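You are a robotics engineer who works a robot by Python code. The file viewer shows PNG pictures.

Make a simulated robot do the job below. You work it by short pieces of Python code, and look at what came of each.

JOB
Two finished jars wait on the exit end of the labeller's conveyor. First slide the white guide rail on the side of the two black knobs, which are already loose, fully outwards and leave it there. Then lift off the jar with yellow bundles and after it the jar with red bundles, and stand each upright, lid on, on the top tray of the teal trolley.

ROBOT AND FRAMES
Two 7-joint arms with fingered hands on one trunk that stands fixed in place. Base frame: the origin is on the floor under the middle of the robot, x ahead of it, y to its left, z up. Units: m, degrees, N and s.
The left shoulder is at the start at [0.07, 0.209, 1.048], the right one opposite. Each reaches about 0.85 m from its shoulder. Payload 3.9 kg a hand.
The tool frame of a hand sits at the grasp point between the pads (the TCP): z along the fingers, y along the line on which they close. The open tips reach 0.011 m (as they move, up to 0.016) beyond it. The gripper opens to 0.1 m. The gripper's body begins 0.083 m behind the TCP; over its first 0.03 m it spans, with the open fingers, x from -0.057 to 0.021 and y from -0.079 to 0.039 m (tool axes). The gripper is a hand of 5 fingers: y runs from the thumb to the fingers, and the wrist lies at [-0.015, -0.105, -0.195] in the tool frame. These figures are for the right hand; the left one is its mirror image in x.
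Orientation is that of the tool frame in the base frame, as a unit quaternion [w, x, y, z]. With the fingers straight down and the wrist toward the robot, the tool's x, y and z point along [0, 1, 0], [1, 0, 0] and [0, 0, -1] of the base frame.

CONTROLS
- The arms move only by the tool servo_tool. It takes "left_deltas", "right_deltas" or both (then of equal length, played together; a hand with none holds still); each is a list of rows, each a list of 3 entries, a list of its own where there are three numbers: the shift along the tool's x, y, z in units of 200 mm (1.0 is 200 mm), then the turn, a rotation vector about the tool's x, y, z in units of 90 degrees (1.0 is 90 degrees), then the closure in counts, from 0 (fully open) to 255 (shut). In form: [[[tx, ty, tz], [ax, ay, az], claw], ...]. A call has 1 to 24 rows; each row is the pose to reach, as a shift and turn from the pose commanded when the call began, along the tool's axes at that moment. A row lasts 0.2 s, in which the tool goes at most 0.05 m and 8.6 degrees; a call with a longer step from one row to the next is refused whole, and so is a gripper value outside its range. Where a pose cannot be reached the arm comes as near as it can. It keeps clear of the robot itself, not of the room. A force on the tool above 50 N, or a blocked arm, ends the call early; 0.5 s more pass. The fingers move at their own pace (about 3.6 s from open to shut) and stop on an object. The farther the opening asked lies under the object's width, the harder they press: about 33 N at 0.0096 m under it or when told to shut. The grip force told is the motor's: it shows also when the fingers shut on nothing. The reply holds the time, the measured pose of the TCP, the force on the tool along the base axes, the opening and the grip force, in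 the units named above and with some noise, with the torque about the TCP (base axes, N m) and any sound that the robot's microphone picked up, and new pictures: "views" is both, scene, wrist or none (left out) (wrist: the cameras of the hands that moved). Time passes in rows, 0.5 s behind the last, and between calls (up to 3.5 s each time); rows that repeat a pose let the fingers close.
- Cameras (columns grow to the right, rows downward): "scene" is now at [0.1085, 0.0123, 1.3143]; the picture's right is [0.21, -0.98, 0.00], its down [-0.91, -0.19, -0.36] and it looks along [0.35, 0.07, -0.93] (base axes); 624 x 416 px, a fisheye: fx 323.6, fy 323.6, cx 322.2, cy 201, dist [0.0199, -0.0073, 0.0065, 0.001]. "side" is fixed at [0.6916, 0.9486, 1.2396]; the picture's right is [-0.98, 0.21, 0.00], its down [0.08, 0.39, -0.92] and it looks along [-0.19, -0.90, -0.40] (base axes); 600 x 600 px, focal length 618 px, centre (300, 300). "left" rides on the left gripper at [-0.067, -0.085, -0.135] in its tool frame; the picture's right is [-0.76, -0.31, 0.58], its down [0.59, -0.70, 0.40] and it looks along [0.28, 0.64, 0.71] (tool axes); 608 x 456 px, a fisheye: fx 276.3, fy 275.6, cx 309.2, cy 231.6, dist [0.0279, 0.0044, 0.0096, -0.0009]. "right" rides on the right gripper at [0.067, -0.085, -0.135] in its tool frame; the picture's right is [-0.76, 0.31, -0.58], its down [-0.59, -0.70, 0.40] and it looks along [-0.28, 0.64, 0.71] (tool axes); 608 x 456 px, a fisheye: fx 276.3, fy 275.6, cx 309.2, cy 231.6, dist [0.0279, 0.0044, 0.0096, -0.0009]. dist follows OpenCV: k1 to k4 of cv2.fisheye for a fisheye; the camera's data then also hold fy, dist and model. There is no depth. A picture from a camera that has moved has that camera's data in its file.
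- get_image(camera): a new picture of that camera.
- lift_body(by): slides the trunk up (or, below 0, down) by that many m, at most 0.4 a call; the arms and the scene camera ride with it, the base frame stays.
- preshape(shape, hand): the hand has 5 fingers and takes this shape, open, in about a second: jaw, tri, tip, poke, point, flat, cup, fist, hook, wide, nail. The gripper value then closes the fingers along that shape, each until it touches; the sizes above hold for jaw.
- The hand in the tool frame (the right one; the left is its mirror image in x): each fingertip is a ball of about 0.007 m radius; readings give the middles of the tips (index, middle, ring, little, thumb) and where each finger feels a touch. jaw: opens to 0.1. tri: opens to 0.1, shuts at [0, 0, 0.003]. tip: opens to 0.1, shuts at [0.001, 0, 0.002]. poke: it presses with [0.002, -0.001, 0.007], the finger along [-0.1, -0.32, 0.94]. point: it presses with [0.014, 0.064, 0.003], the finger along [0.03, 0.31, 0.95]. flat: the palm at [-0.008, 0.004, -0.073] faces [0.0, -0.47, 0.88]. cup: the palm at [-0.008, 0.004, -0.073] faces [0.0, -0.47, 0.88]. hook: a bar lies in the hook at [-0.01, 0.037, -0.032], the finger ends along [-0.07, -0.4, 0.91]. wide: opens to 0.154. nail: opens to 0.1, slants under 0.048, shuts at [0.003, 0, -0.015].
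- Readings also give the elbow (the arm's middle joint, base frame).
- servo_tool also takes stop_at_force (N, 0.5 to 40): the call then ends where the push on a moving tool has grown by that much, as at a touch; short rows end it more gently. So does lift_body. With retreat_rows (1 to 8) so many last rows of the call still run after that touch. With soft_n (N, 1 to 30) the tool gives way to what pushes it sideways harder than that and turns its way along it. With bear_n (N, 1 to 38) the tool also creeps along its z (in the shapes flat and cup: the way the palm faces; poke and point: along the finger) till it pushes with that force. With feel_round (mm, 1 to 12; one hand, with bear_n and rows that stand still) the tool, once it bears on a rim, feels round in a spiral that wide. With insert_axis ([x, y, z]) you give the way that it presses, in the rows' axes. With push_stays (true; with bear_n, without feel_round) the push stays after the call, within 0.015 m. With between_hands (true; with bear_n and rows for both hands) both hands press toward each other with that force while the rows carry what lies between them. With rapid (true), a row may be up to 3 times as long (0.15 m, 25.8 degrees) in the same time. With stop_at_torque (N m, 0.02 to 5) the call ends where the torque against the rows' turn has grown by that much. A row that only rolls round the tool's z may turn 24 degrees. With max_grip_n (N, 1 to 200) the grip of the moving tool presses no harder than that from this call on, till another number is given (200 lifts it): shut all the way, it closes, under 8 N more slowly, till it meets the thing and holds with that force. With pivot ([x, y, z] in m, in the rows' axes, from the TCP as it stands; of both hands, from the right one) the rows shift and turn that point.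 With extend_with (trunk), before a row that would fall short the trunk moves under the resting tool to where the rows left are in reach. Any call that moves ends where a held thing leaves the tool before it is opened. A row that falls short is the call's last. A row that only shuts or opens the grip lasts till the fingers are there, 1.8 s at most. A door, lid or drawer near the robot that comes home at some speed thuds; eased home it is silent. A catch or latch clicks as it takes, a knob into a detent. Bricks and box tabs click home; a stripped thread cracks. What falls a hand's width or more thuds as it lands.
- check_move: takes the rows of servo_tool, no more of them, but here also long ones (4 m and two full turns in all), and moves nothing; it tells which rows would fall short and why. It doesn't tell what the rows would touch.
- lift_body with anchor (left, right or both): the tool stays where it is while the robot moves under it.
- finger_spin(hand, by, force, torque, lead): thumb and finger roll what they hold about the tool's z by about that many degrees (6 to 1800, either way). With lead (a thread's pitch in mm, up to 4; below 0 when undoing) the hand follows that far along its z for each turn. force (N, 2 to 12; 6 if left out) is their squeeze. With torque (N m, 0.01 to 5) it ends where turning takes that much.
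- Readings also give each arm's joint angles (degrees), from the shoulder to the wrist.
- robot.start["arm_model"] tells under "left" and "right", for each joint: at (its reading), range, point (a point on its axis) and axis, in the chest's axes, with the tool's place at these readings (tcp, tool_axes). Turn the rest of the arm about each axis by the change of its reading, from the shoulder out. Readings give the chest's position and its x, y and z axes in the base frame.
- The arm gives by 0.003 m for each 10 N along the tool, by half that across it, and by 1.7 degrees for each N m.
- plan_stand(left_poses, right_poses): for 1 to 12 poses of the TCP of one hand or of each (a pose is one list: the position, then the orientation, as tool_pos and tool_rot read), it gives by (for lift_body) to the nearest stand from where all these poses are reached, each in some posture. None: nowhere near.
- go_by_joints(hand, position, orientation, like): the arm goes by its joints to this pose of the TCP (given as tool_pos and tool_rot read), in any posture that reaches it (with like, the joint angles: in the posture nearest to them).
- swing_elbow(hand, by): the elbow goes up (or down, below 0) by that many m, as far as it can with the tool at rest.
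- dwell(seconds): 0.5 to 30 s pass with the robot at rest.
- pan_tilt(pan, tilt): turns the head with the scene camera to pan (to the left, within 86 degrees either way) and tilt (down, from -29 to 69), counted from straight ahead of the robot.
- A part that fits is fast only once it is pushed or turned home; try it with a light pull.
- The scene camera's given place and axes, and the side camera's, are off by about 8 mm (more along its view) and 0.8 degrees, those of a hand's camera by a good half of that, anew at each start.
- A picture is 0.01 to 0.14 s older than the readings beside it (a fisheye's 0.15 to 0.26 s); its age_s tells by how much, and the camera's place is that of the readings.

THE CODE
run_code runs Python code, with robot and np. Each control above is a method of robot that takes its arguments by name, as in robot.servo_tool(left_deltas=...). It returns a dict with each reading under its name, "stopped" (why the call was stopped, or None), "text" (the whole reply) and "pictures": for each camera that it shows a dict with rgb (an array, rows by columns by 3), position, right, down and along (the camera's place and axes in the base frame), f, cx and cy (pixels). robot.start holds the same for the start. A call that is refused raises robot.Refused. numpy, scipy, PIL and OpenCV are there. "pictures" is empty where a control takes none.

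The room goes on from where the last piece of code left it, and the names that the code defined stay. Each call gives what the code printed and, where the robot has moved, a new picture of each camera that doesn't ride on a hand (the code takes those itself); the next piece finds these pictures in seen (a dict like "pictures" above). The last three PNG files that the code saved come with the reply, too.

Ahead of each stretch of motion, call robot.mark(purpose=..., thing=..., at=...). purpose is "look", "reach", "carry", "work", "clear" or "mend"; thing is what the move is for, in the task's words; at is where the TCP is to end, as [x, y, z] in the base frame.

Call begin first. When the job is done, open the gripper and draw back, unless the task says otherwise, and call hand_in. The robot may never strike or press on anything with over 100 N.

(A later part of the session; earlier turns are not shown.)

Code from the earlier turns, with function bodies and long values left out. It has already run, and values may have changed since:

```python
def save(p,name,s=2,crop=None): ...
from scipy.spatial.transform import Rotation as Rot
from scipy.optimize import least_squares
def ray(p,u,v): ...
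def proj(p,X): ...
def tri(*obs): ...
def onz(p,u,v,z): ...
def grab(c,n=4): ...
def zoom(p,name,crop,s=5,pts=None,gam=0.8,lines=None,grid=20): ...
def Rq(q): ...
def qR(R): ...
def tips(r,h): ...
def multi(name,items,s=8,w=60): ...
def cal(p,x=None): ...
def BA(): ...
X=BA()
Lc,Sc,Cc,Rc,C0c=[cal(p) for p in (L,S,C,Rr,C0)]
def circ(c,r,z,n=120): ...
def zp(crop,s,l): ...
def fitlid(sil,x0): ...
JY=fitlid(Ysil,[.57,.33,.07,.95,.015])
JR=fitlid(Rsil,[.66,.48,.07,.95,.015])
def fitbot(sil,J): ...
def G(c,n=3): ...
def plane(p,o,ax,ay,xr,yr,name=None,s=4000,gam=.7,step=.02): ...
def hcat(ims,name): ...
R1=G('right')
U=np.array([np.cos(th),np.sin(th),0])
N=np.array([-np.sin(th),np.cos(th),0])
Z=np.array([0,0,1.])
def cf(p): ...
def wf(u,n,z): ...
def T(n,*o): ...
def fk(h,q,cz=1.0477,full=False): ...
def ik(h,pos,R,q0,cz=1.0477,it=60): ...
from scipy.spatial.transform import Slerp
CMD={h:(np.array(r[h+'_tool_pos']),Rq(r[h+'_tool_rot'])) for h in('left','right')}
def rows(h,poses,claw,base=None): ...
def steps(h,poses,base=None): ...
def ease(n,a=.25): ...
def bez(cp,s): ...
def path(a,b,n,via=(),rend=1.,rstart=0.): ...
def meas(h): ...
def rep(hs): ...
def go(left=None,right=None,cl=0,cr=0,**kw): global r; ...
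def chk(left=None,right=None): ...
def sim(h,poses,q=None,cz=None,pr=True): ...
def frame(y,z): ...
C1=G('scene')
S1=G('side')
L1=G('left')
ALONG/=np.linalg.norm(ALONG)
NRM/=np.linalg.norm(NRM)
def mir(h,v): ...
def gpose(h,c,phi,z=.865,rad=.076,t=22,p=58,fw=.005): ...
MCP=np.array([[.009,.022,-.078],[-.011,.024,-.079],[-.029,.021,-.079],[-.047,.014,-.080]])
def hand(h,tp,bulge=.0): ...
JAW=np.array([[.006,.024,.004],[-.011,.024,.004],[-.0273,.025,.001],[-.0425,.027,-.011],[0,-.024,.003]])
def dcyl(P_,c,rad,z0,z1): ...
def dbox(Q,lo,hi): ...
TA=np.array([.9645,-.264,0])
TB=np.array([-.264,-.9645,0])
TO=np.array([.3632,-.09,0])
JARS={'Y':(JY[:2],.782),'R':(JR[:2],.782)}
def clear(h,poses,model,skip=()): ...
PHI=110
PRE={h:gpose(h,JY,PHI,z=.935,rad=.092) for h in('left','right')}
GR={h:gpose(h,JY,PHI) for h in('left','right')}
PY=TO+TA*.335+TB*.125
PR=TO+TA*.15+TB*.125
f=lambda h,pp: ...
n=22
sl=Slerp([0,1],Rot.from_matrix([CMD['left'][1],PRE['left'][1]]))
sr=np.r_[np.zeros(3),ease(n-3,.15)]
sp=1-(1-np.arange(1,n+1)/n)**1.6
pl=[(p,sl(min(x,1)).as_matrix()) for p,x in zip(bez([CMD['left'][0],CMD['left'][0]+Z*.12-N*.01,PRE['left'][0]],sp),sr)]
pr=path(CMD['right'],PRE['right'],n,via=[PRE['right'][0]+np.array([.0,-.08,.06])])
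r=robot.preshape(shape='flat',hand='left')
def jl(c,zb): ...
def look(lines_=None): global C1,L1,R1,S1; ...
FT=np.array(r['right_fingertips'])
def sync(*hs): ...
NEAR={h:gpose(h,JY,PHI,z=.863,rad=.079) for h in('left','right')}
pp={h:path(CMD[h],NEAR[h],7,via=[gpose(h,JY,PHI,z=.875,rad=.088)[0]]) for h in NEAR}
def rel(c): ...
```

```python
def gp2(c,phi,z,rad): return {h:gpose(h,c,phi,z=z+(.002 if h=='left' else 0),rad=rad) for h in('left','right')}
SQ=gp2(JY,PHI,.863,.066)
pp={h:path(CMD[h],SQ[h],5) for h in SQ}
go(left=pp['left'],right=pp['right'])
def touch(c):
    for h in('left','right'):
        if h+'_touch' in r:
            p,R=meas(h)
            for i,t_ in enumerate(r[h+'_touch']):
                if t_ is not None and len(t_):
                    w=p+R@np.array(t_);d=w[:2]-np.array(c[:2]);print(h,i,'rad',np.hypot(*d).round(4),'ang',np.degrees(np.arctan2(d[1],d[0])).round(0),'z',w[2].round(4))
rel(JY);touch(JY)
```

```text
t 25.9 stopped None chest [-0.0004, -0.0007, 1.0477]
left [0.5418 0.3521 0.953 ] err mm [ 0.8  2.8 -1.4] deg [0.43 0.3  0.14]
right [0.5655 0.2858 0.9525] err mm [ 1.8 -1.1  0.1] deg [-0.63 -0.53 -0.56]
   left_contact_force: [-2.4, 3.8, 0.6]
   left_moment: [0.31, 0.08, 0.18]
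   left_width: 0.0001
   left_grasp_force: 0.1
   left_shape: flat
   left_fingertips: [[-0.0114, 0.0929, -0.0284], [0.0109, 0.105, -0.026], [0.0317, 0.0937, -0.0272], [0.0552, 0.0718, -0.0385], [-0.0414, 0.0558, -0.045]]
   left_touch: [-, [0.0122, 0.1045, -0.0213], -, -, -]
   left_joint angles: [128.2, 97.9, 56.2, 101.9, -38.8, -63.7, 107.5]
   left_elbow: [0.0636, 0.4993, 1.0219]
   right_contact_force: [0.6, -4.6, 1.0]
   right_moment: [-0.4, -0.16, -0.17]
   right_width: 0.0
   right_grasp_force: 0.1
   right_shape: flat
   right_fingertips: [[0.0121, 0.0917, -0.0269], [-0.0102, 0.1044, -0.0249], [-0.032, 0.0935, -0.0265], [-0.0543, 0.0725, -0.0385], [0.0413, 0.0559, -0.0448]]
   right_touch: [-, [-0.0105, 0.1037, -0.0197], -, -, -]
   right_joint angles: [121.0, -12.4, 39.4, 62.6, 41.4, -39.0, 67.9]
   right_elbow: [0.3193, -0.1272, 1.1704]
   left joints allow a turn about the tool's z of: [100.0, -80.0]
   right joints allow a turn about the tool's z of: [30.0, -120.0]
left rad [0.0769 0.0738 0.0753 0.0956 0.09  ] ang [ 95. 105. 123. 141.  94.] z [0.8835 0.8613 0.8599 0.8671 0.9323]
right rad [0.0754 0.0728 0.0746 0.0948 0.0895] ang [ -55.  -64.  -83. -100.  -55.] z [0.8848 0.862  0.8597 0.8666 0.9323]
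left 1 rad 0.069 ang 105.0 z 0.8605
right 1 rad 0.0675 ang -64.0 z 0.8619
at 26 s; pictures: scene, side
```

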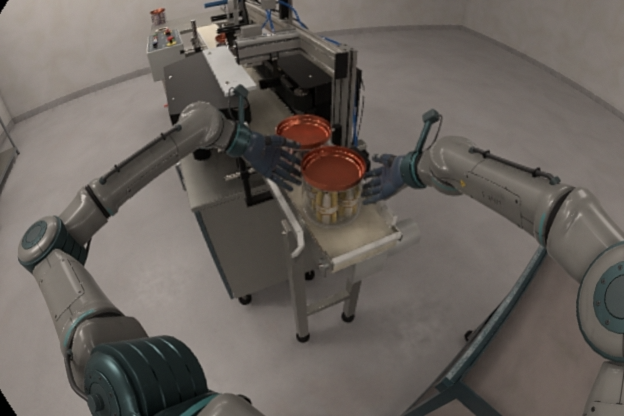

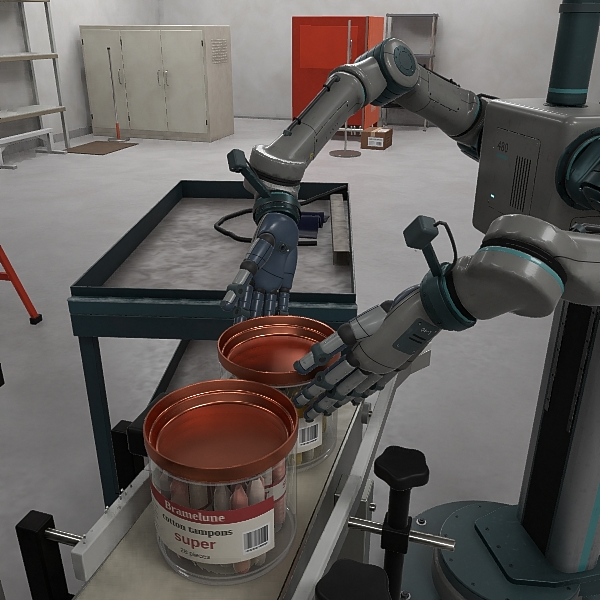

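```python
RAD=.057
SQ=gp2(JY,PHI,.863,RAD)
pp={h:path(CMD[h],SQ[h],3) for h in SQ}
go(left=pp['left'],right=pp['right'])
rel(JY);touch(JY)
```

```text
t 27.0 stopped None chest [-0.0005, -0.0005, 1.0476]
left [0.5438 0.3488 0.9521] err mm [-0.3  8.  -2.3] deg [1.59 0.72 0.93]
right [0.5642 0.2906 0.9527] err mm [ 3.5 -4.8  0.3] deg [-1.52 -0.87 -1.15]
   left_contact_force: [-4.2, 10.9, 0.3]
   left_moment: [0.99, 0.39, 0.46]
   left_width: 0.0001
   left_grasp_force: 0.0
   left_shape: flat
   left_fingertips: [[-0.0114, 0.0929, -0.0284], [0.0112, 0.1042, -0.0269], [0.0334, 0.0939, -0.0285], [0.0552, 0.0718, -0.0385], [-0.0414, 0.0558, -0.045]]
   left_touch: [[-0.0111, 0.0921, -0.022], [0.0103, 0.1037, -0.0231], [0.0307, 0.0937, -0.0225], -, -]
   left_joint angles: [128.0, 97.4, 56.6, 102.9, -41.4, -62.9, 109.8]
   left_elbow: [0.0722, 0.499, 1.0261]
   right_contact_force: [2.2, -10.6, 2.3]
   right_moment: [-0.94, -0.37, -0.44]
   right_width: 0.0
   right_grasp_force: 0.0
   right_shape: flat
   right_fingertips: [[0.0118, 0.0943, -0.0289], [-0.011, 0.1052, -0.0281], [-0.0329, 0.0946, -0.0288], [-0.0543, 0.0725, -0.0385], [0.0413, 0.0559, -0.0448]]
   right_touch: [[0.0096, 0.092, -0.0245], [-0.0111, 0.1049, -0.0242], [-0.0317, 0.0949, -0.0231], -, -]
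   right_joint angles: [121.8, -13.8, 38.8, 62.3, 41.1, -38.3, 69.2]
   right_elbow: [0.3165, -0.1192, 1.1727]
   left joints allow a turn about the tool's z of: [100.0, -80.0]
   right joints allow a turn about the tool's z of: [20.0, -120.0]
left rad [0.0755 0.0733 0.0754 0.0937 0.0876] ang [ 95. 105. 124. 141.  94.] z [0.8834 0.8618 0.859  0.8672 0.9325]
right rad [0.0747 0.073  0.0739 0.0917 0.0856] ang [ -54.  -65.  -84. -101.  -54.] z [0.8836 0.8622 0.8594 0.8676 0.9334]
left 0 rad 0.0692 ang 94.0 z 0.8832
left 1 rad 0.0696 ang 104.0 z 0.8623
left 2 rad 0.069 ang 123.0 z 0.8598
right 0 rad 0.0695 ang -55.0 z 0.8838
right 1 rad 0.0691 ang -64.0 z 0.8619
right 2 rad 0.068 ang -83.0 z 0.8591
at 27 s; pictures: scene, side
```

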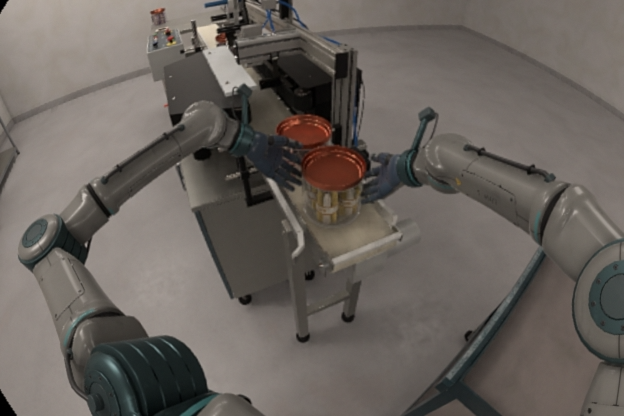

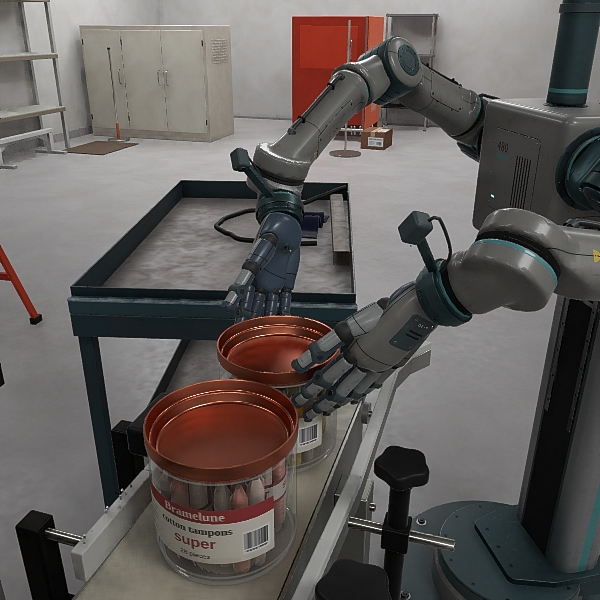

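```python
def two(cs,phis,zs,rad):
    g=[gp2(c,ph,z,rd) for c,ph,z,rd in zip(cs,np.broadcast_to(phis,len(cs)),zs,np.broadcast_to(rad,len(cs)))]
    return dict(left=[x['left'] for x in g],right=[x['right'] for x in g])
s=np.linspace(0,1,10)
chk(**two([JY[:2]]+[JY[:2]+(PY[:2]-JY[:2])*x for x in s]+[PY[:2]],np.r_[PHI,PHI+(85-PHI)*s,85],[.9]+[.97]*10+[.8],RAD))
robot.mark(purpose='carry',thing='jar with yellow bundles',at=gpose('left',PY,85,z=.8,rad=RAD)[0].round(4).tolist())
Sb=G('side')
go(**two([JY[:2]]*3,PHI,[.866,.871,.877],RAD))
rel(JY);touch(JY)
S1=G('side');C1=G('scene')
zoom(Sb,'a.png',(190,280,400,490),4,lines=jl(JY,.782),grid=0);zoom(S1,'b.png',(190,280,400,490),4,lines=jl(JY,.794),grid=0);zoom(C1,'c.png',(270,120,400,240),6,lines=jl(JY,.794),grid=0)
```

```text
every row is in reach
left fingertips at the last pose, as now bent (base frame): [[0.678, -0.239, 0.82], [0.664, -0.237, 0.798], [0.64, -0.235, 0.796], [0.61, -0.225, 0.803], [0.683, -0.226, 0.868]]
right fingertips at the last pose, as now bent (base frame): [[0.666, -0.363, 0.819], [0.653, -0.362, 0.796], [0.628, -0.359, 0.794], [0.597, -0.363, 0.803], [0.668, -0.375, 0.868]]
t 28.1 stopped None chest [0.0004, -0.0002, 1.0476]
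left [0.5447 0.3494 0.9631] err mm [ 0.6  8.6 -5.3] deg [1.76 0.96 1.1 ]
right [0.5671 0.2893 0.963 ] err mm [ 6.4 -6.1 -3.4] deg [-1.89 -0.83 -1.35]
   left_contact_force: [-4.9, 12.5, -1.0]
   left_moment: [1.04, 0.4, 0.53]
   left_width: 0.0001
   left_grasp_force: 0.0
   left_shape: flat
   left_fingertips: [[-0.0114, 0.0929, -0.0284], [0.0112, 0.1042, -0.0269], [0.0334, 0.0939, -0.0285], [0.0552, 0.0718, -0.0385], [-0.0414, 0.0558, -0.045]]
   left_touch: [-, [0.0122, 0.1038, -0.0235], [0.0309, 0.0941, -0.0224], -, -]
   left_joint angles: [128.7, 97.3, 58.0, 102.9, -41.4, -65.0, 112.2]
   left_elbow: [0.0709, 0.4969, 1.0294]
   right_contact_force: [5.5, -11.3, -0.7]
   right_moment: [-1.07, -0.34, -0.56]
   right_width: 0.0935
   right_grasp_force: 0.0
   right_shape: flat
   right_fingertips: [[0.0112, 0.0907, -0.0262], [-0.0108, 0.1042, -0.025], [-0.0327, 0.0926, -0.0256], [-0.0543, 0.0725, -0.0385], [0.0413, 0.0559, -0.0448]]
   right_touch: [[0.0094, 0.089, -0.0216], [-0.0107, 0.1029, -0.0212], [-0.0322, 0.0935, -0.0208], -, -]
   right_joint angles: [123.3, -13.9, 38.6, 62.2, 41.1, -39.5, 71.1]
   right_elbow: [0.3134, -0.1212, 1.178]
   left joints allow a turn about the tool's z of: [100.0, -80.0]
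   right joints allow a turn about the tool's z of: [20.0, -120.0]
left rad [0.0764 0.0742 0.0759 0.0939 0.0883] ang [ 94. 104. 123. 141.  93.] z [0.8945 0.8729 0.8701 0.8785 0.9435]
right rad [0.0743 0.0729 0.073  0.093  0.0886] ang [ -54.  -63.  -83. -100.  -53.] z [0.8963 0.8731 0.8713 0.8782 0.9438]
left 1 rad 0.0707 ang 105.0 z 0.8723
left 2 rad 0.0695 ang 122.0 z 0.8705
right 0 rad 0.0691 ang -55.0 z 0.8962
right 1 rad 0.0689 ang -63.0 z 0.8738
right 2 rad 0.0682 ang -82.0 z 0.8702
at 28 s; pictures: scene, side, a.png, b.png, c.png
```

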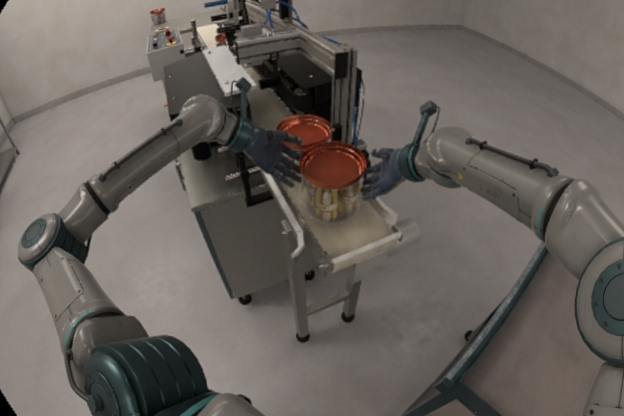

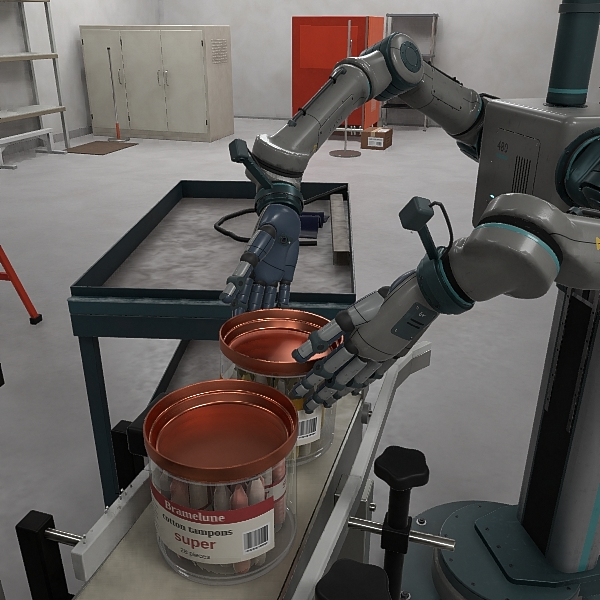

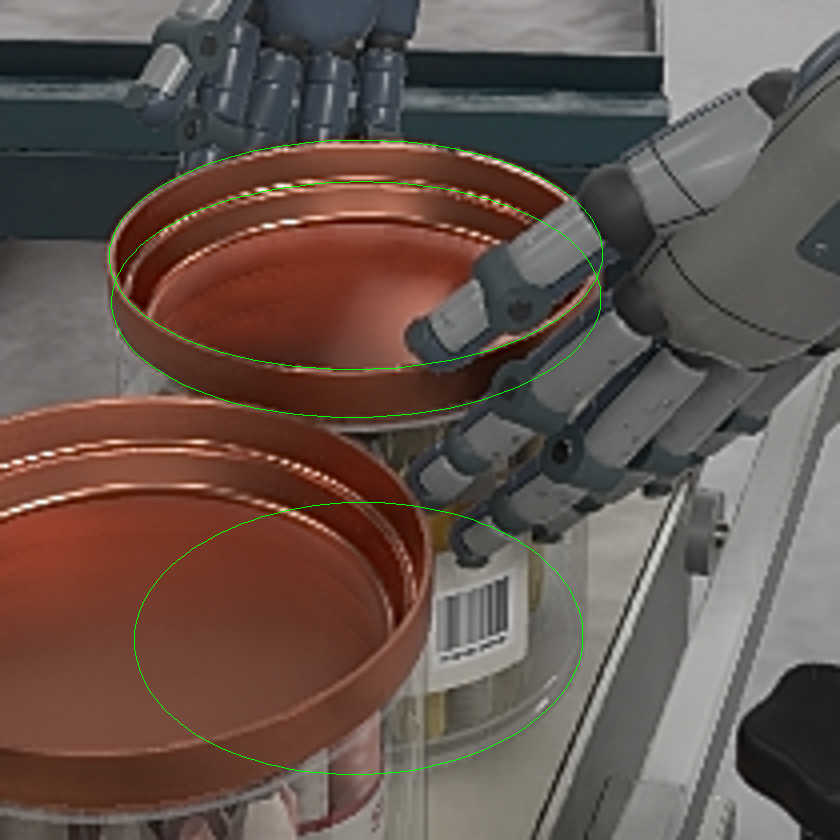

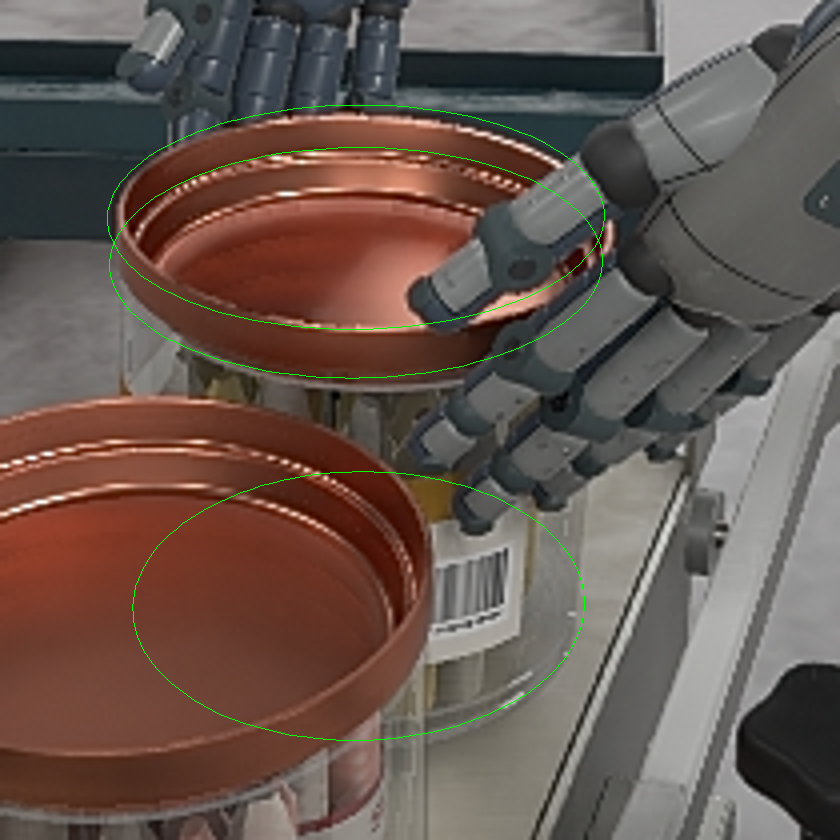

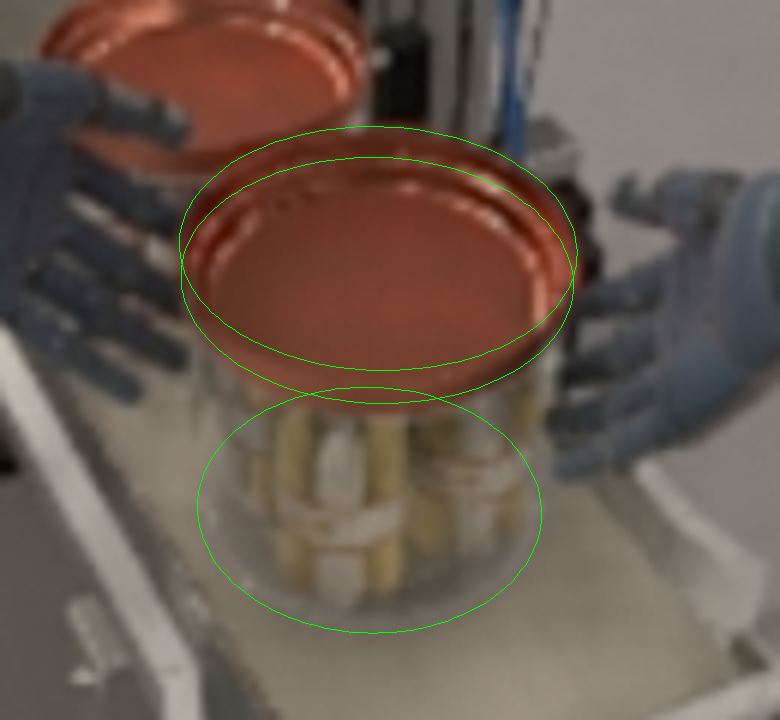

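```python
from scipy.spatial import ConvexHull
from scipy.ndimage import map_coordinates,gaussian_filter
def lidpts(x,n=90):
    R=Rot.from_rotvec([x[3],x[4],0]).as_matrix()
    return np.r_[circ([0,0],.0702,0,n),circ([0,0],.0702,-.0144,n)]@R.T+x[:3]
def copper(p):
    a=gaussian_filter(np.asarray(p['rgb'],float),(.5,.5,0));return (a[...,0]-a[...,1])/(a[...,0]+a[...,1]+20)
def fitjar(ps,x0,pr=True):
    x=np.array(x0,float)
    for w in(12,6,4):
        obs=[]
        for p in ps:
            Q=proj(p,lidpts(x));H=ConvexHull(Q);cm=copper(p);uv=[]
            for sx,e in zip(H.simplices,H.equations):
                m=Q[sx].mean(0);ts=np.arange(-w,w+.1,.5);L_=m+ts[:,None]*e[:2]
                if L_.min()<1 or L_[:,0].max()>cm.shape[1]-2 or L_[:,1].max()>cm.shape[0]-2:continue
                v=map_coordinates(cm,[L_[:,1],L_[:,0]],order=1)
                if v[-1]>.06 or v[0]<.16:continue
                k=np.where(v>.125)[0][-1];f_=(v[k]-.125)/(v[k]-v[k+1]);uv.append(L_[k]+f_*(L_[k+1]-L_[k]))
            if len(uv)>8:obs.append((p,np.array(uv)))
        def res(x):
            o=[]
            for p,uv in obs:
                E=ConvexHull(proj(p,lidpts(x))).equations;d=(uv@E[:,:2].T+E[:,2]).max(1);o.append(d)
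            return np.concatenate(o)
        s=least_squares(lambda d:res(x+(d-1)*[1,1,1,10,10]),np.ones(5),loss='soft_l1',diff_step=1e-4);x=x+(s.x-1)*[1,1,1,10,10]
    ax=Rot.from_rotvec([x[3],x[4],0]).apply(Z)
    if pr:print('lid top',x[:3].round(4),'axis lean deg',np.degrees(ax[:2]).round(1),'bottom',(x[:3]-ax*.1325).round(4),'n',[len(o[1]) for o in obs],'rms',np.sqrt(np.mean(s.fun**2)).round(2))
    return x
def jlx(x):
    R=Rot.from_rotvec([x[3],x[4],0]).as_matrix();return [circ([0,0],a,b)@R.T+x[:3] for a,b in((.0702,0),(.0702,-.0144),(.0687,-.1325))]
fitjar([Lc,Sc,Rc,Cc],[*JY[:2],.9147,0,0])
fitjar([L1,R1],[*JY[:2],.9147,0,0])
look()
xj=fitjar([S1,L1,R1,C1],[*JY[:2],.925,0,0]);look(jlx(xj))
```

```text
lid top [0.5886 0.3312 0.9155] axis lean deg [-1.2  0.3] bottom [0.5915 0.3306 0.783 ] n [83, 77, 73, 48] rms 0.92
lid top [0.5905 0.3324 0.9155] axis lean deg [0.3 0.7] bottom [0.5899 0.3309 0.783 ] n [91, 59] rms 0.95
lid top [0.5878 0.3336 0.9257] axis lean deg [-3.3 -0.3] bottom [0.5955 0.3344 0.7934] n [62, 73, 42, 53] rms 1.17
at 28 s; pictures: a.png, b.png, c.png
```

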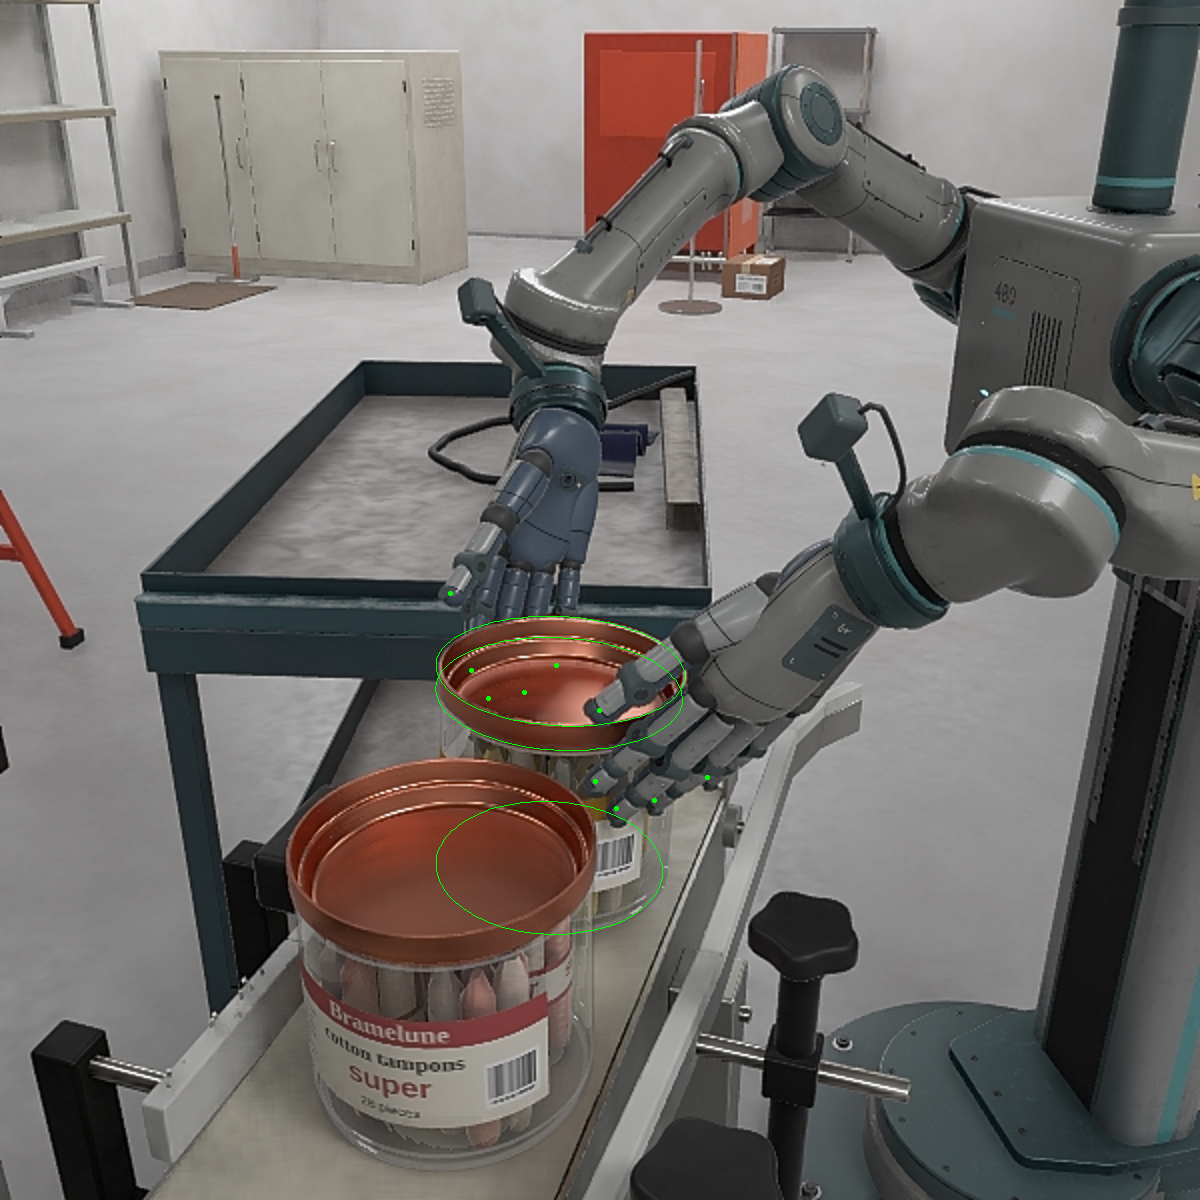

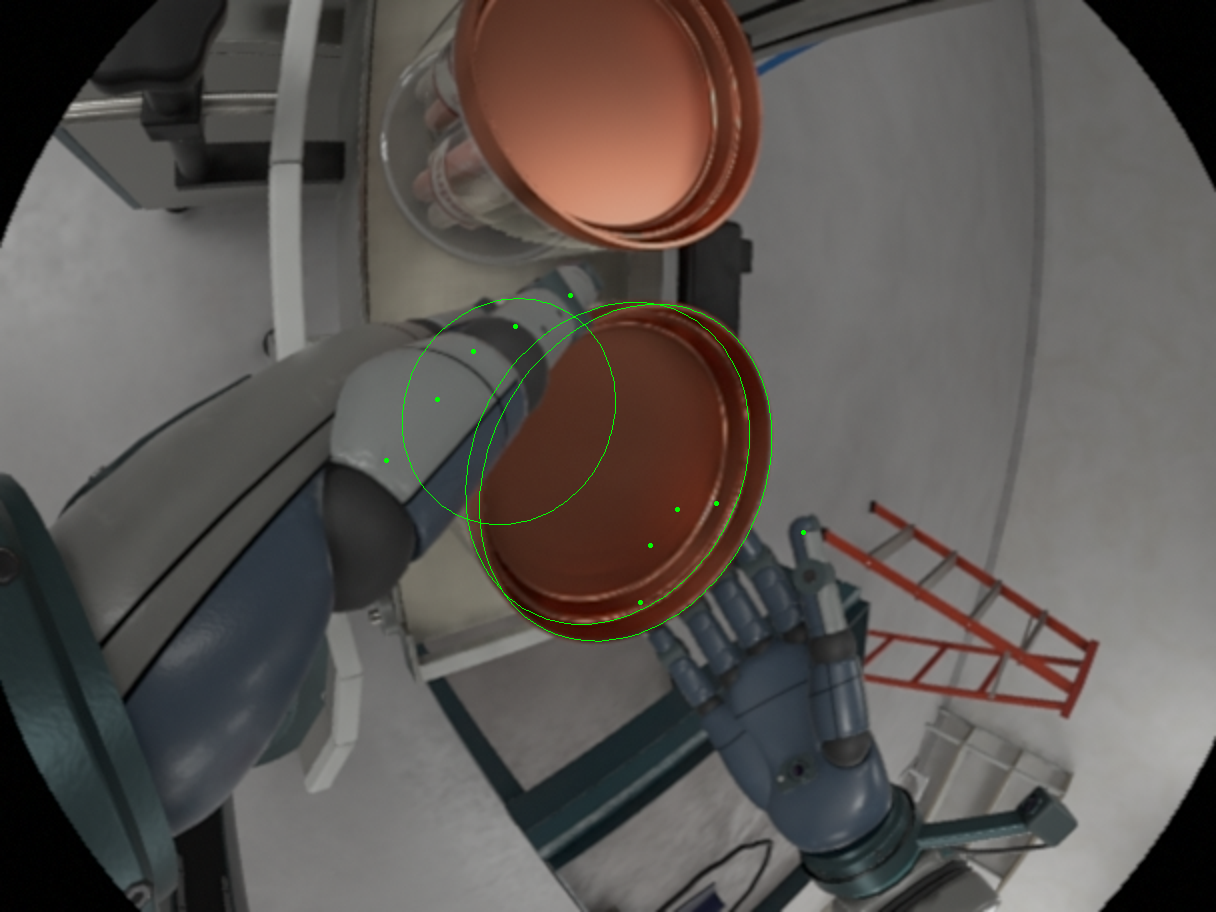

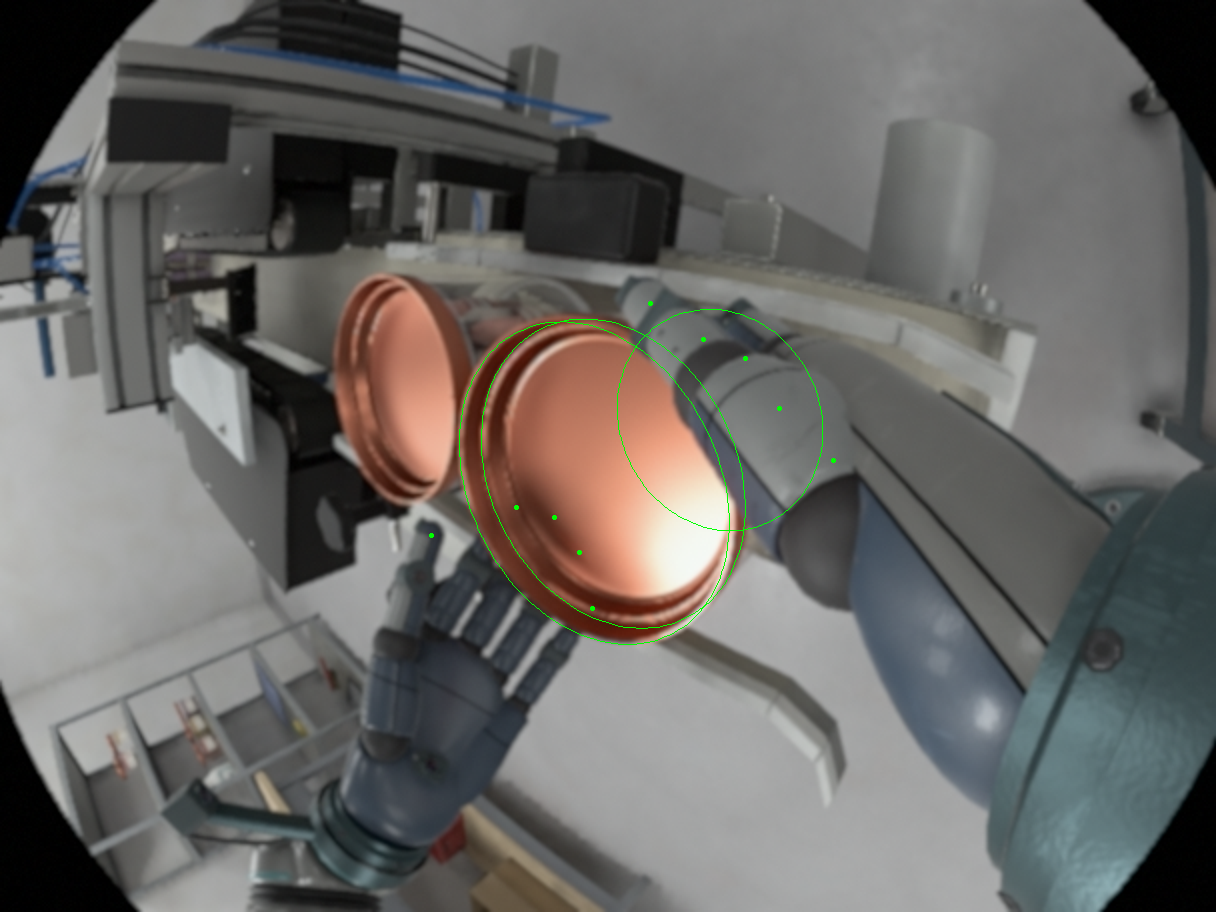

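```python
s=ease(7);c1=JY[:2]+(N*.005-U*.008)[:2]
RAD=.055
go(**two([JY[:2]+(c1-JY[:2])*min(1,2*x) for x in s],PHI,.877+(.965-.877)*s,.057-.002*np.minimum(1,3*s)))
rel(c1);touch(c1)
look();xj=fitjar([S1,L1,R1,C1],[*c1,1.013,0,-.04]);look(jlx(xj))
```

```text
t 30.0 stopped None chest [0.0004, -0.0003, 1.0476]
left [0.5368 0.3441 1.0537] err mm [ 0.3  9.7 -2.7] deg [2.5  1.31 1.61]
right [0.5585 0.2849 1.05  ] err mm [ 6.8 -7.8 -4.4] deg [-2.71 -1.14 -1.59]
   left_contact_force: [-6.3, 15.8, -0.5]
   left_moment: [1.44, 0.54, 0.7]
   left_width: 0.0001
   left_grasp_force: 0.1
   left_shape: flat
   left_fingertips: [[-0.0114, 0.0929, -0.0284], [0.0101, 0.1035, -0.0234], [0.0316, 0.0931, -0.0259], [0.0552, 0.0718, -0.0385], [-0.0414, 0.0558, -0.045]]
   left_touch: [-, [0.0108, 0.1017, -0.0202], [0.0312, 0.0929, -0.0203], -, -]
   left_joint angles: [134.0, 94.5, 66.4, 102.2, -39.0, -78.0, 126.6]
   left_elbow: [0.0812, 0.4977, 1.0407]
   right_contact_force: [5.5, -16.7, -1.1]
   right_moment: [-1.43, -0.45, -0.73]
   right_width: 0.0
   right_grasp_force: 0.1
   right_shape: flat
   right_fingertips: [[0.0117, 0.0928, -0.028], [-0.0108, 0.1042, -0.025], [-0.0327, 0.093, -0.0267], [-0.0543, 0.0725, -0.0385], [0.0413, 0.0559, -0.0448]]
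   right_touch: [-, [-0.0113, 0.103, -0.0206], [-0.0318, 0.0932, -0.0218], -, -]
   right_joint angles: [133.7, -13.4, 39.0, 61.8, 41.2, -47.3, 82.9]
   right_elbow: [0.2858, -0.1222, 1.2228]
   left joints allow a turn about the tool's z of: [110.0, -60.0]
   right joints allow a turn about the tool's z of: [20.0, -130.0]
left rad [0.0769 0.0715 0.0737 0.0943 0.0882] ang [ 95. 104. 123. 141.  94.] z [0.9856 0.9647 0.9625 0.9698 1.0348]
right rad [0.0776 0.0741 0.0753 0.0941 0.0887] ang [ -54.  -64.  -83. -100.  -53.] z [0.9827 0.9608 0.9587 0.966  1.0316]
left 1 rad 0.0679 ang 105.0 z 0.9654
left 2 rad 0.0681 ang 123.0 z 0.9621
right 1 rad 0.0695 ang -64.0 z 0.9609
right 2 rad 0.0704 ang -82.0 z 0.9583
lid top [0.5795 0.3262 1.0153] axis lean deg [-3.6 -1.8] bottom [0.5879 0.3303 0.8831] n [51, 76, 46, 59] rms 1.08
at 30 s; pictures: scene, side, a.png, b.png, c.png
```

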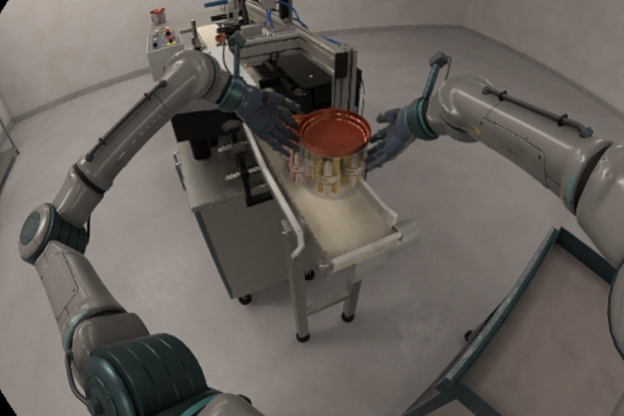

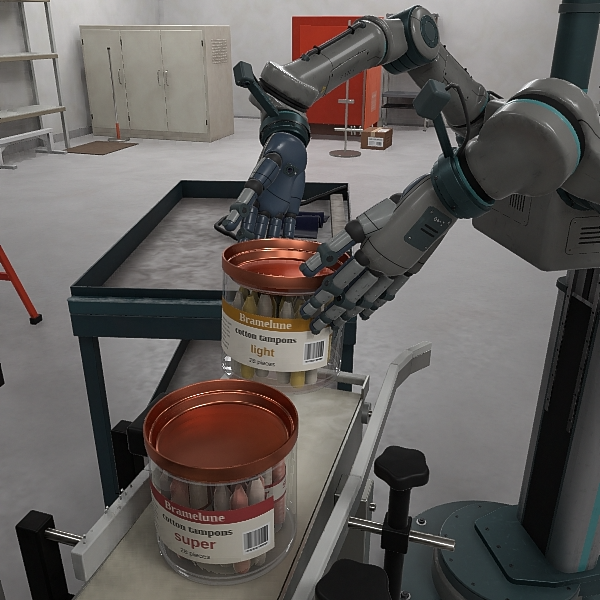

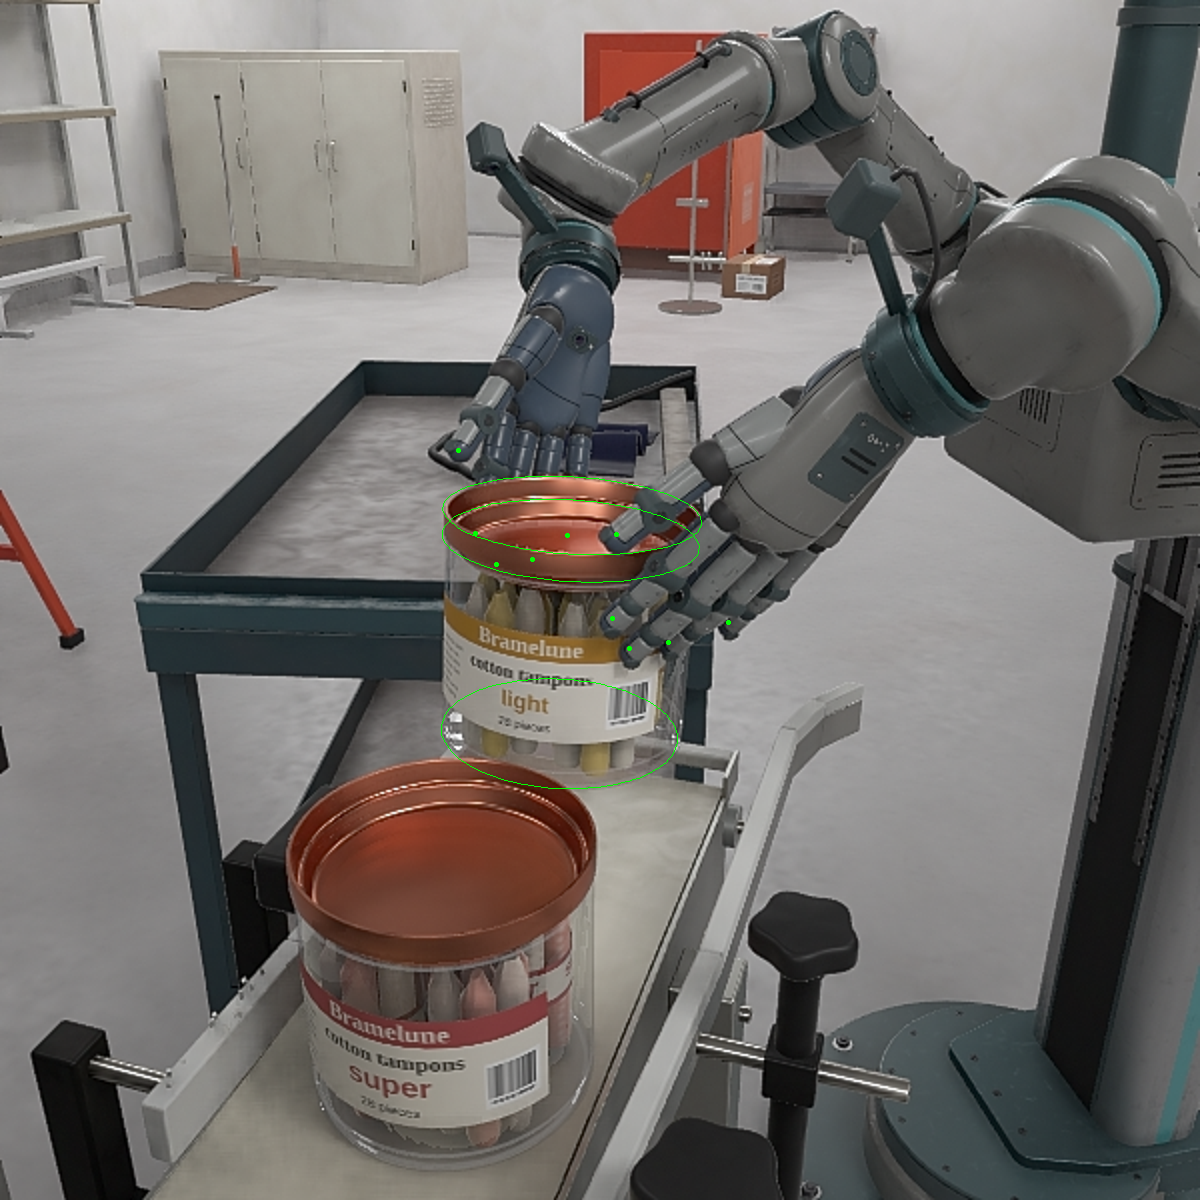

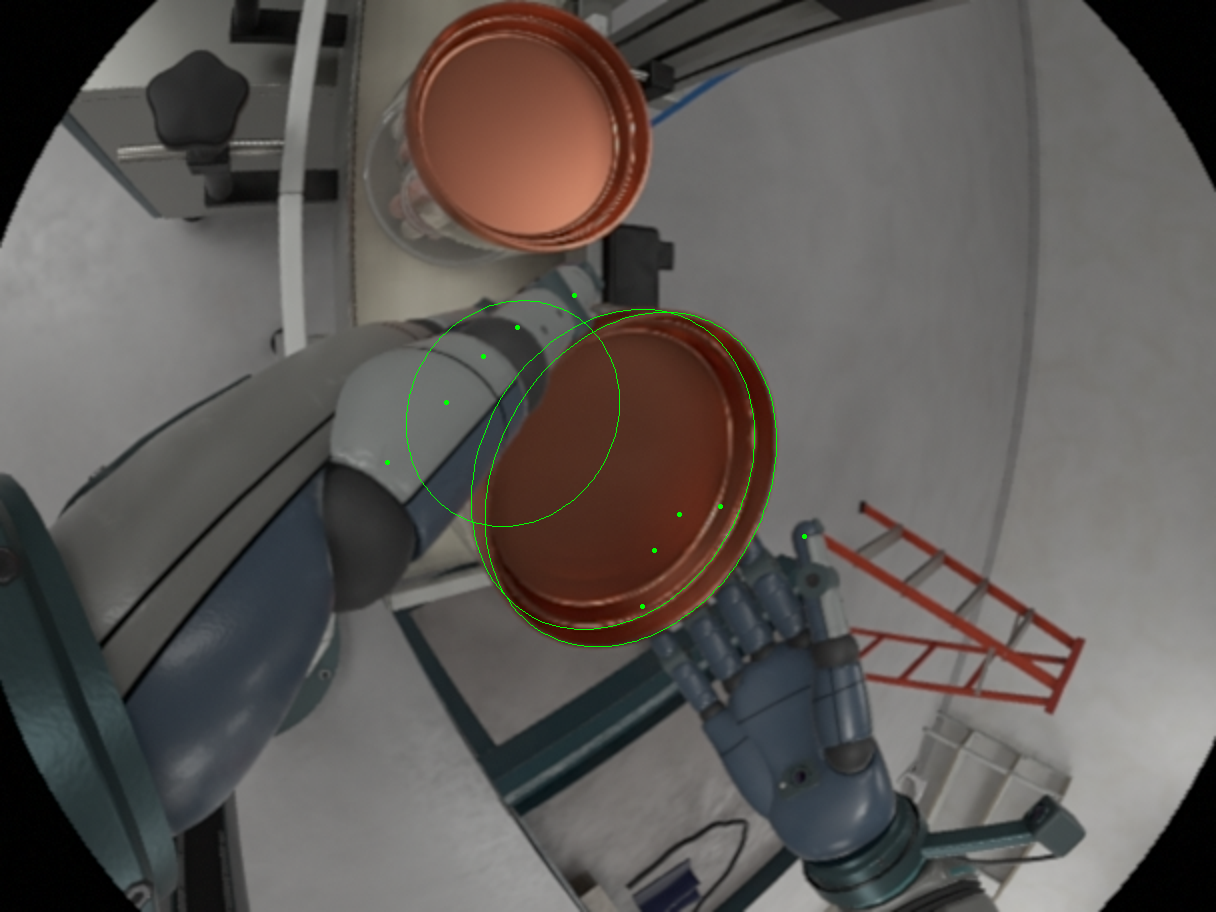

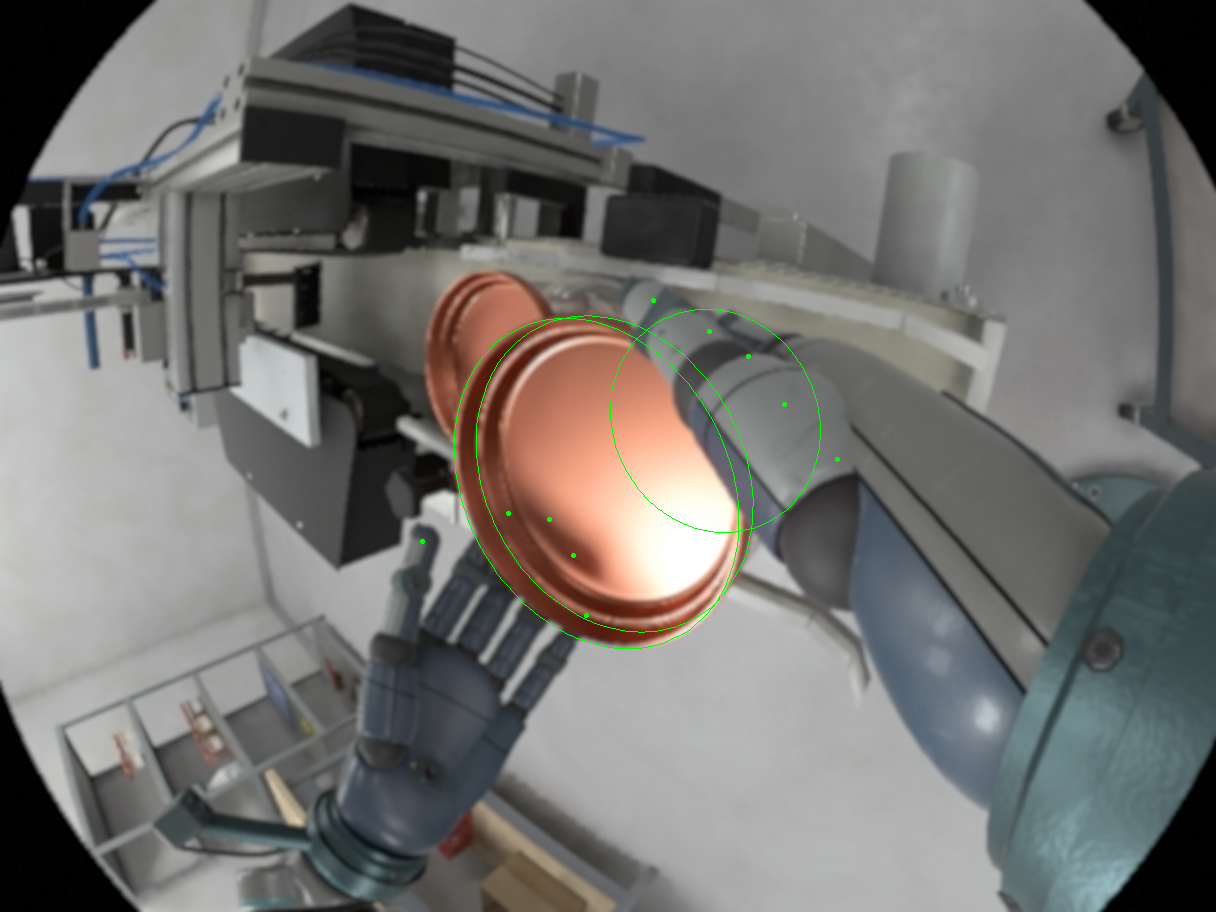

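```python
def rig(d,cs,zs,phis,pit):
    for h in d:
        o=[]
        for (p,R),c,z,ph,a in zip(d[h],cs,zs,np.broadcast_to(phis,len(cs)),np.broadcast_to(pit,len(cs))):
            Q=Rot.from_rotvec(np.radians(a)*np.array([np.cos(np.radians(ph)),np.sin(np.radians(ph)),0])).as_matrix();m=np.array([c[0],c[1],z])
            o.append((m+Q@(p-m),Q@R))
        d[h]=o
    return d
def two2(Pp,phis,rad,pit):
    Pp=np.array(Pp);return rig(two(Pp[:,:2],phis,Pp[:,2],rad),Pp[:,:2],Pp[:,2],phis,pit)
def jarclear(Pp,dz=.082):
    m=np.c_[circ([0,0],.07,-dz-.004,40),np.zeros(40)];m=np.r_[m,m*[.6,.6,1,1],m*[.3,.3,1,1]]
    clear('jar',[(p,np.eye(3)) for p in Pp],m,skip=('jarY','lidY') if HELD=='Y' else ('jarR','lidR'))
HELD='Y'
s=ease(24)
A_=np.array([*c1,.965]);B_=np.array([*PY[:2],.822])
Pp=bez([A_,A_+[0,-.15,.04],B_+[0,.03,.16],B_+[0,-.01,.13],B_],s)
d=two2(Pp,PHI+(85-PHI)*s,.055+.001*s,2.5*s)
print(steps('left',d['left']),steps('right',d['right']));jarclear(Pp);print(Pp.round(3)[::2])
for h in d:clear(h,d[h],hand(h,FT),skip=('jarY','lidY'))
chk(**d)
```

```text
(np.float64(0.038), np.float64(1.35)) (np.float64(0.038), np.float64(1.35))
jar {'fartip': (0.0256, 3)}
[[ 0.581  0.322  0.966]
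 [ 0.582  0.292  0.972]
 [ 0.586  0.237  0.979]
 [ 0.593  0.162  0.983]
 [ 0.602  0.085  0.984]
 [ 0.612  0.008  0.982]
 [ 0.622 -0.069  0.977]
 [ 0.632 -0.145  0.967]
 [ 0.643 -0.22   0.949]
 [ 0.651 -0.283  0.908]
 [ 0.653 -0.3    0.857]
 [ 0.653 -0.299  0.827]]
left {}
right {}
every row is in reach
left fingertips at the last pose, as now bent (base frame): [[0.678, -0.24, 0.841], [0.664, -0.241, 0.822], [0.64, -0.238, 0.82], [0.61, -0.226, 0.827], [0.686, -0.227, 0.889]]
right fingertips at the last pose, as now bent (base frame): [[0.666, -0.36, 0.841], [0.652, -0.357, 0.82], [0.627, -0.356, 0.819], [0.598, -0.362, 0.827], [0.671, -0.374, 0.889]]
at 30 s; pictures: scene, side
```

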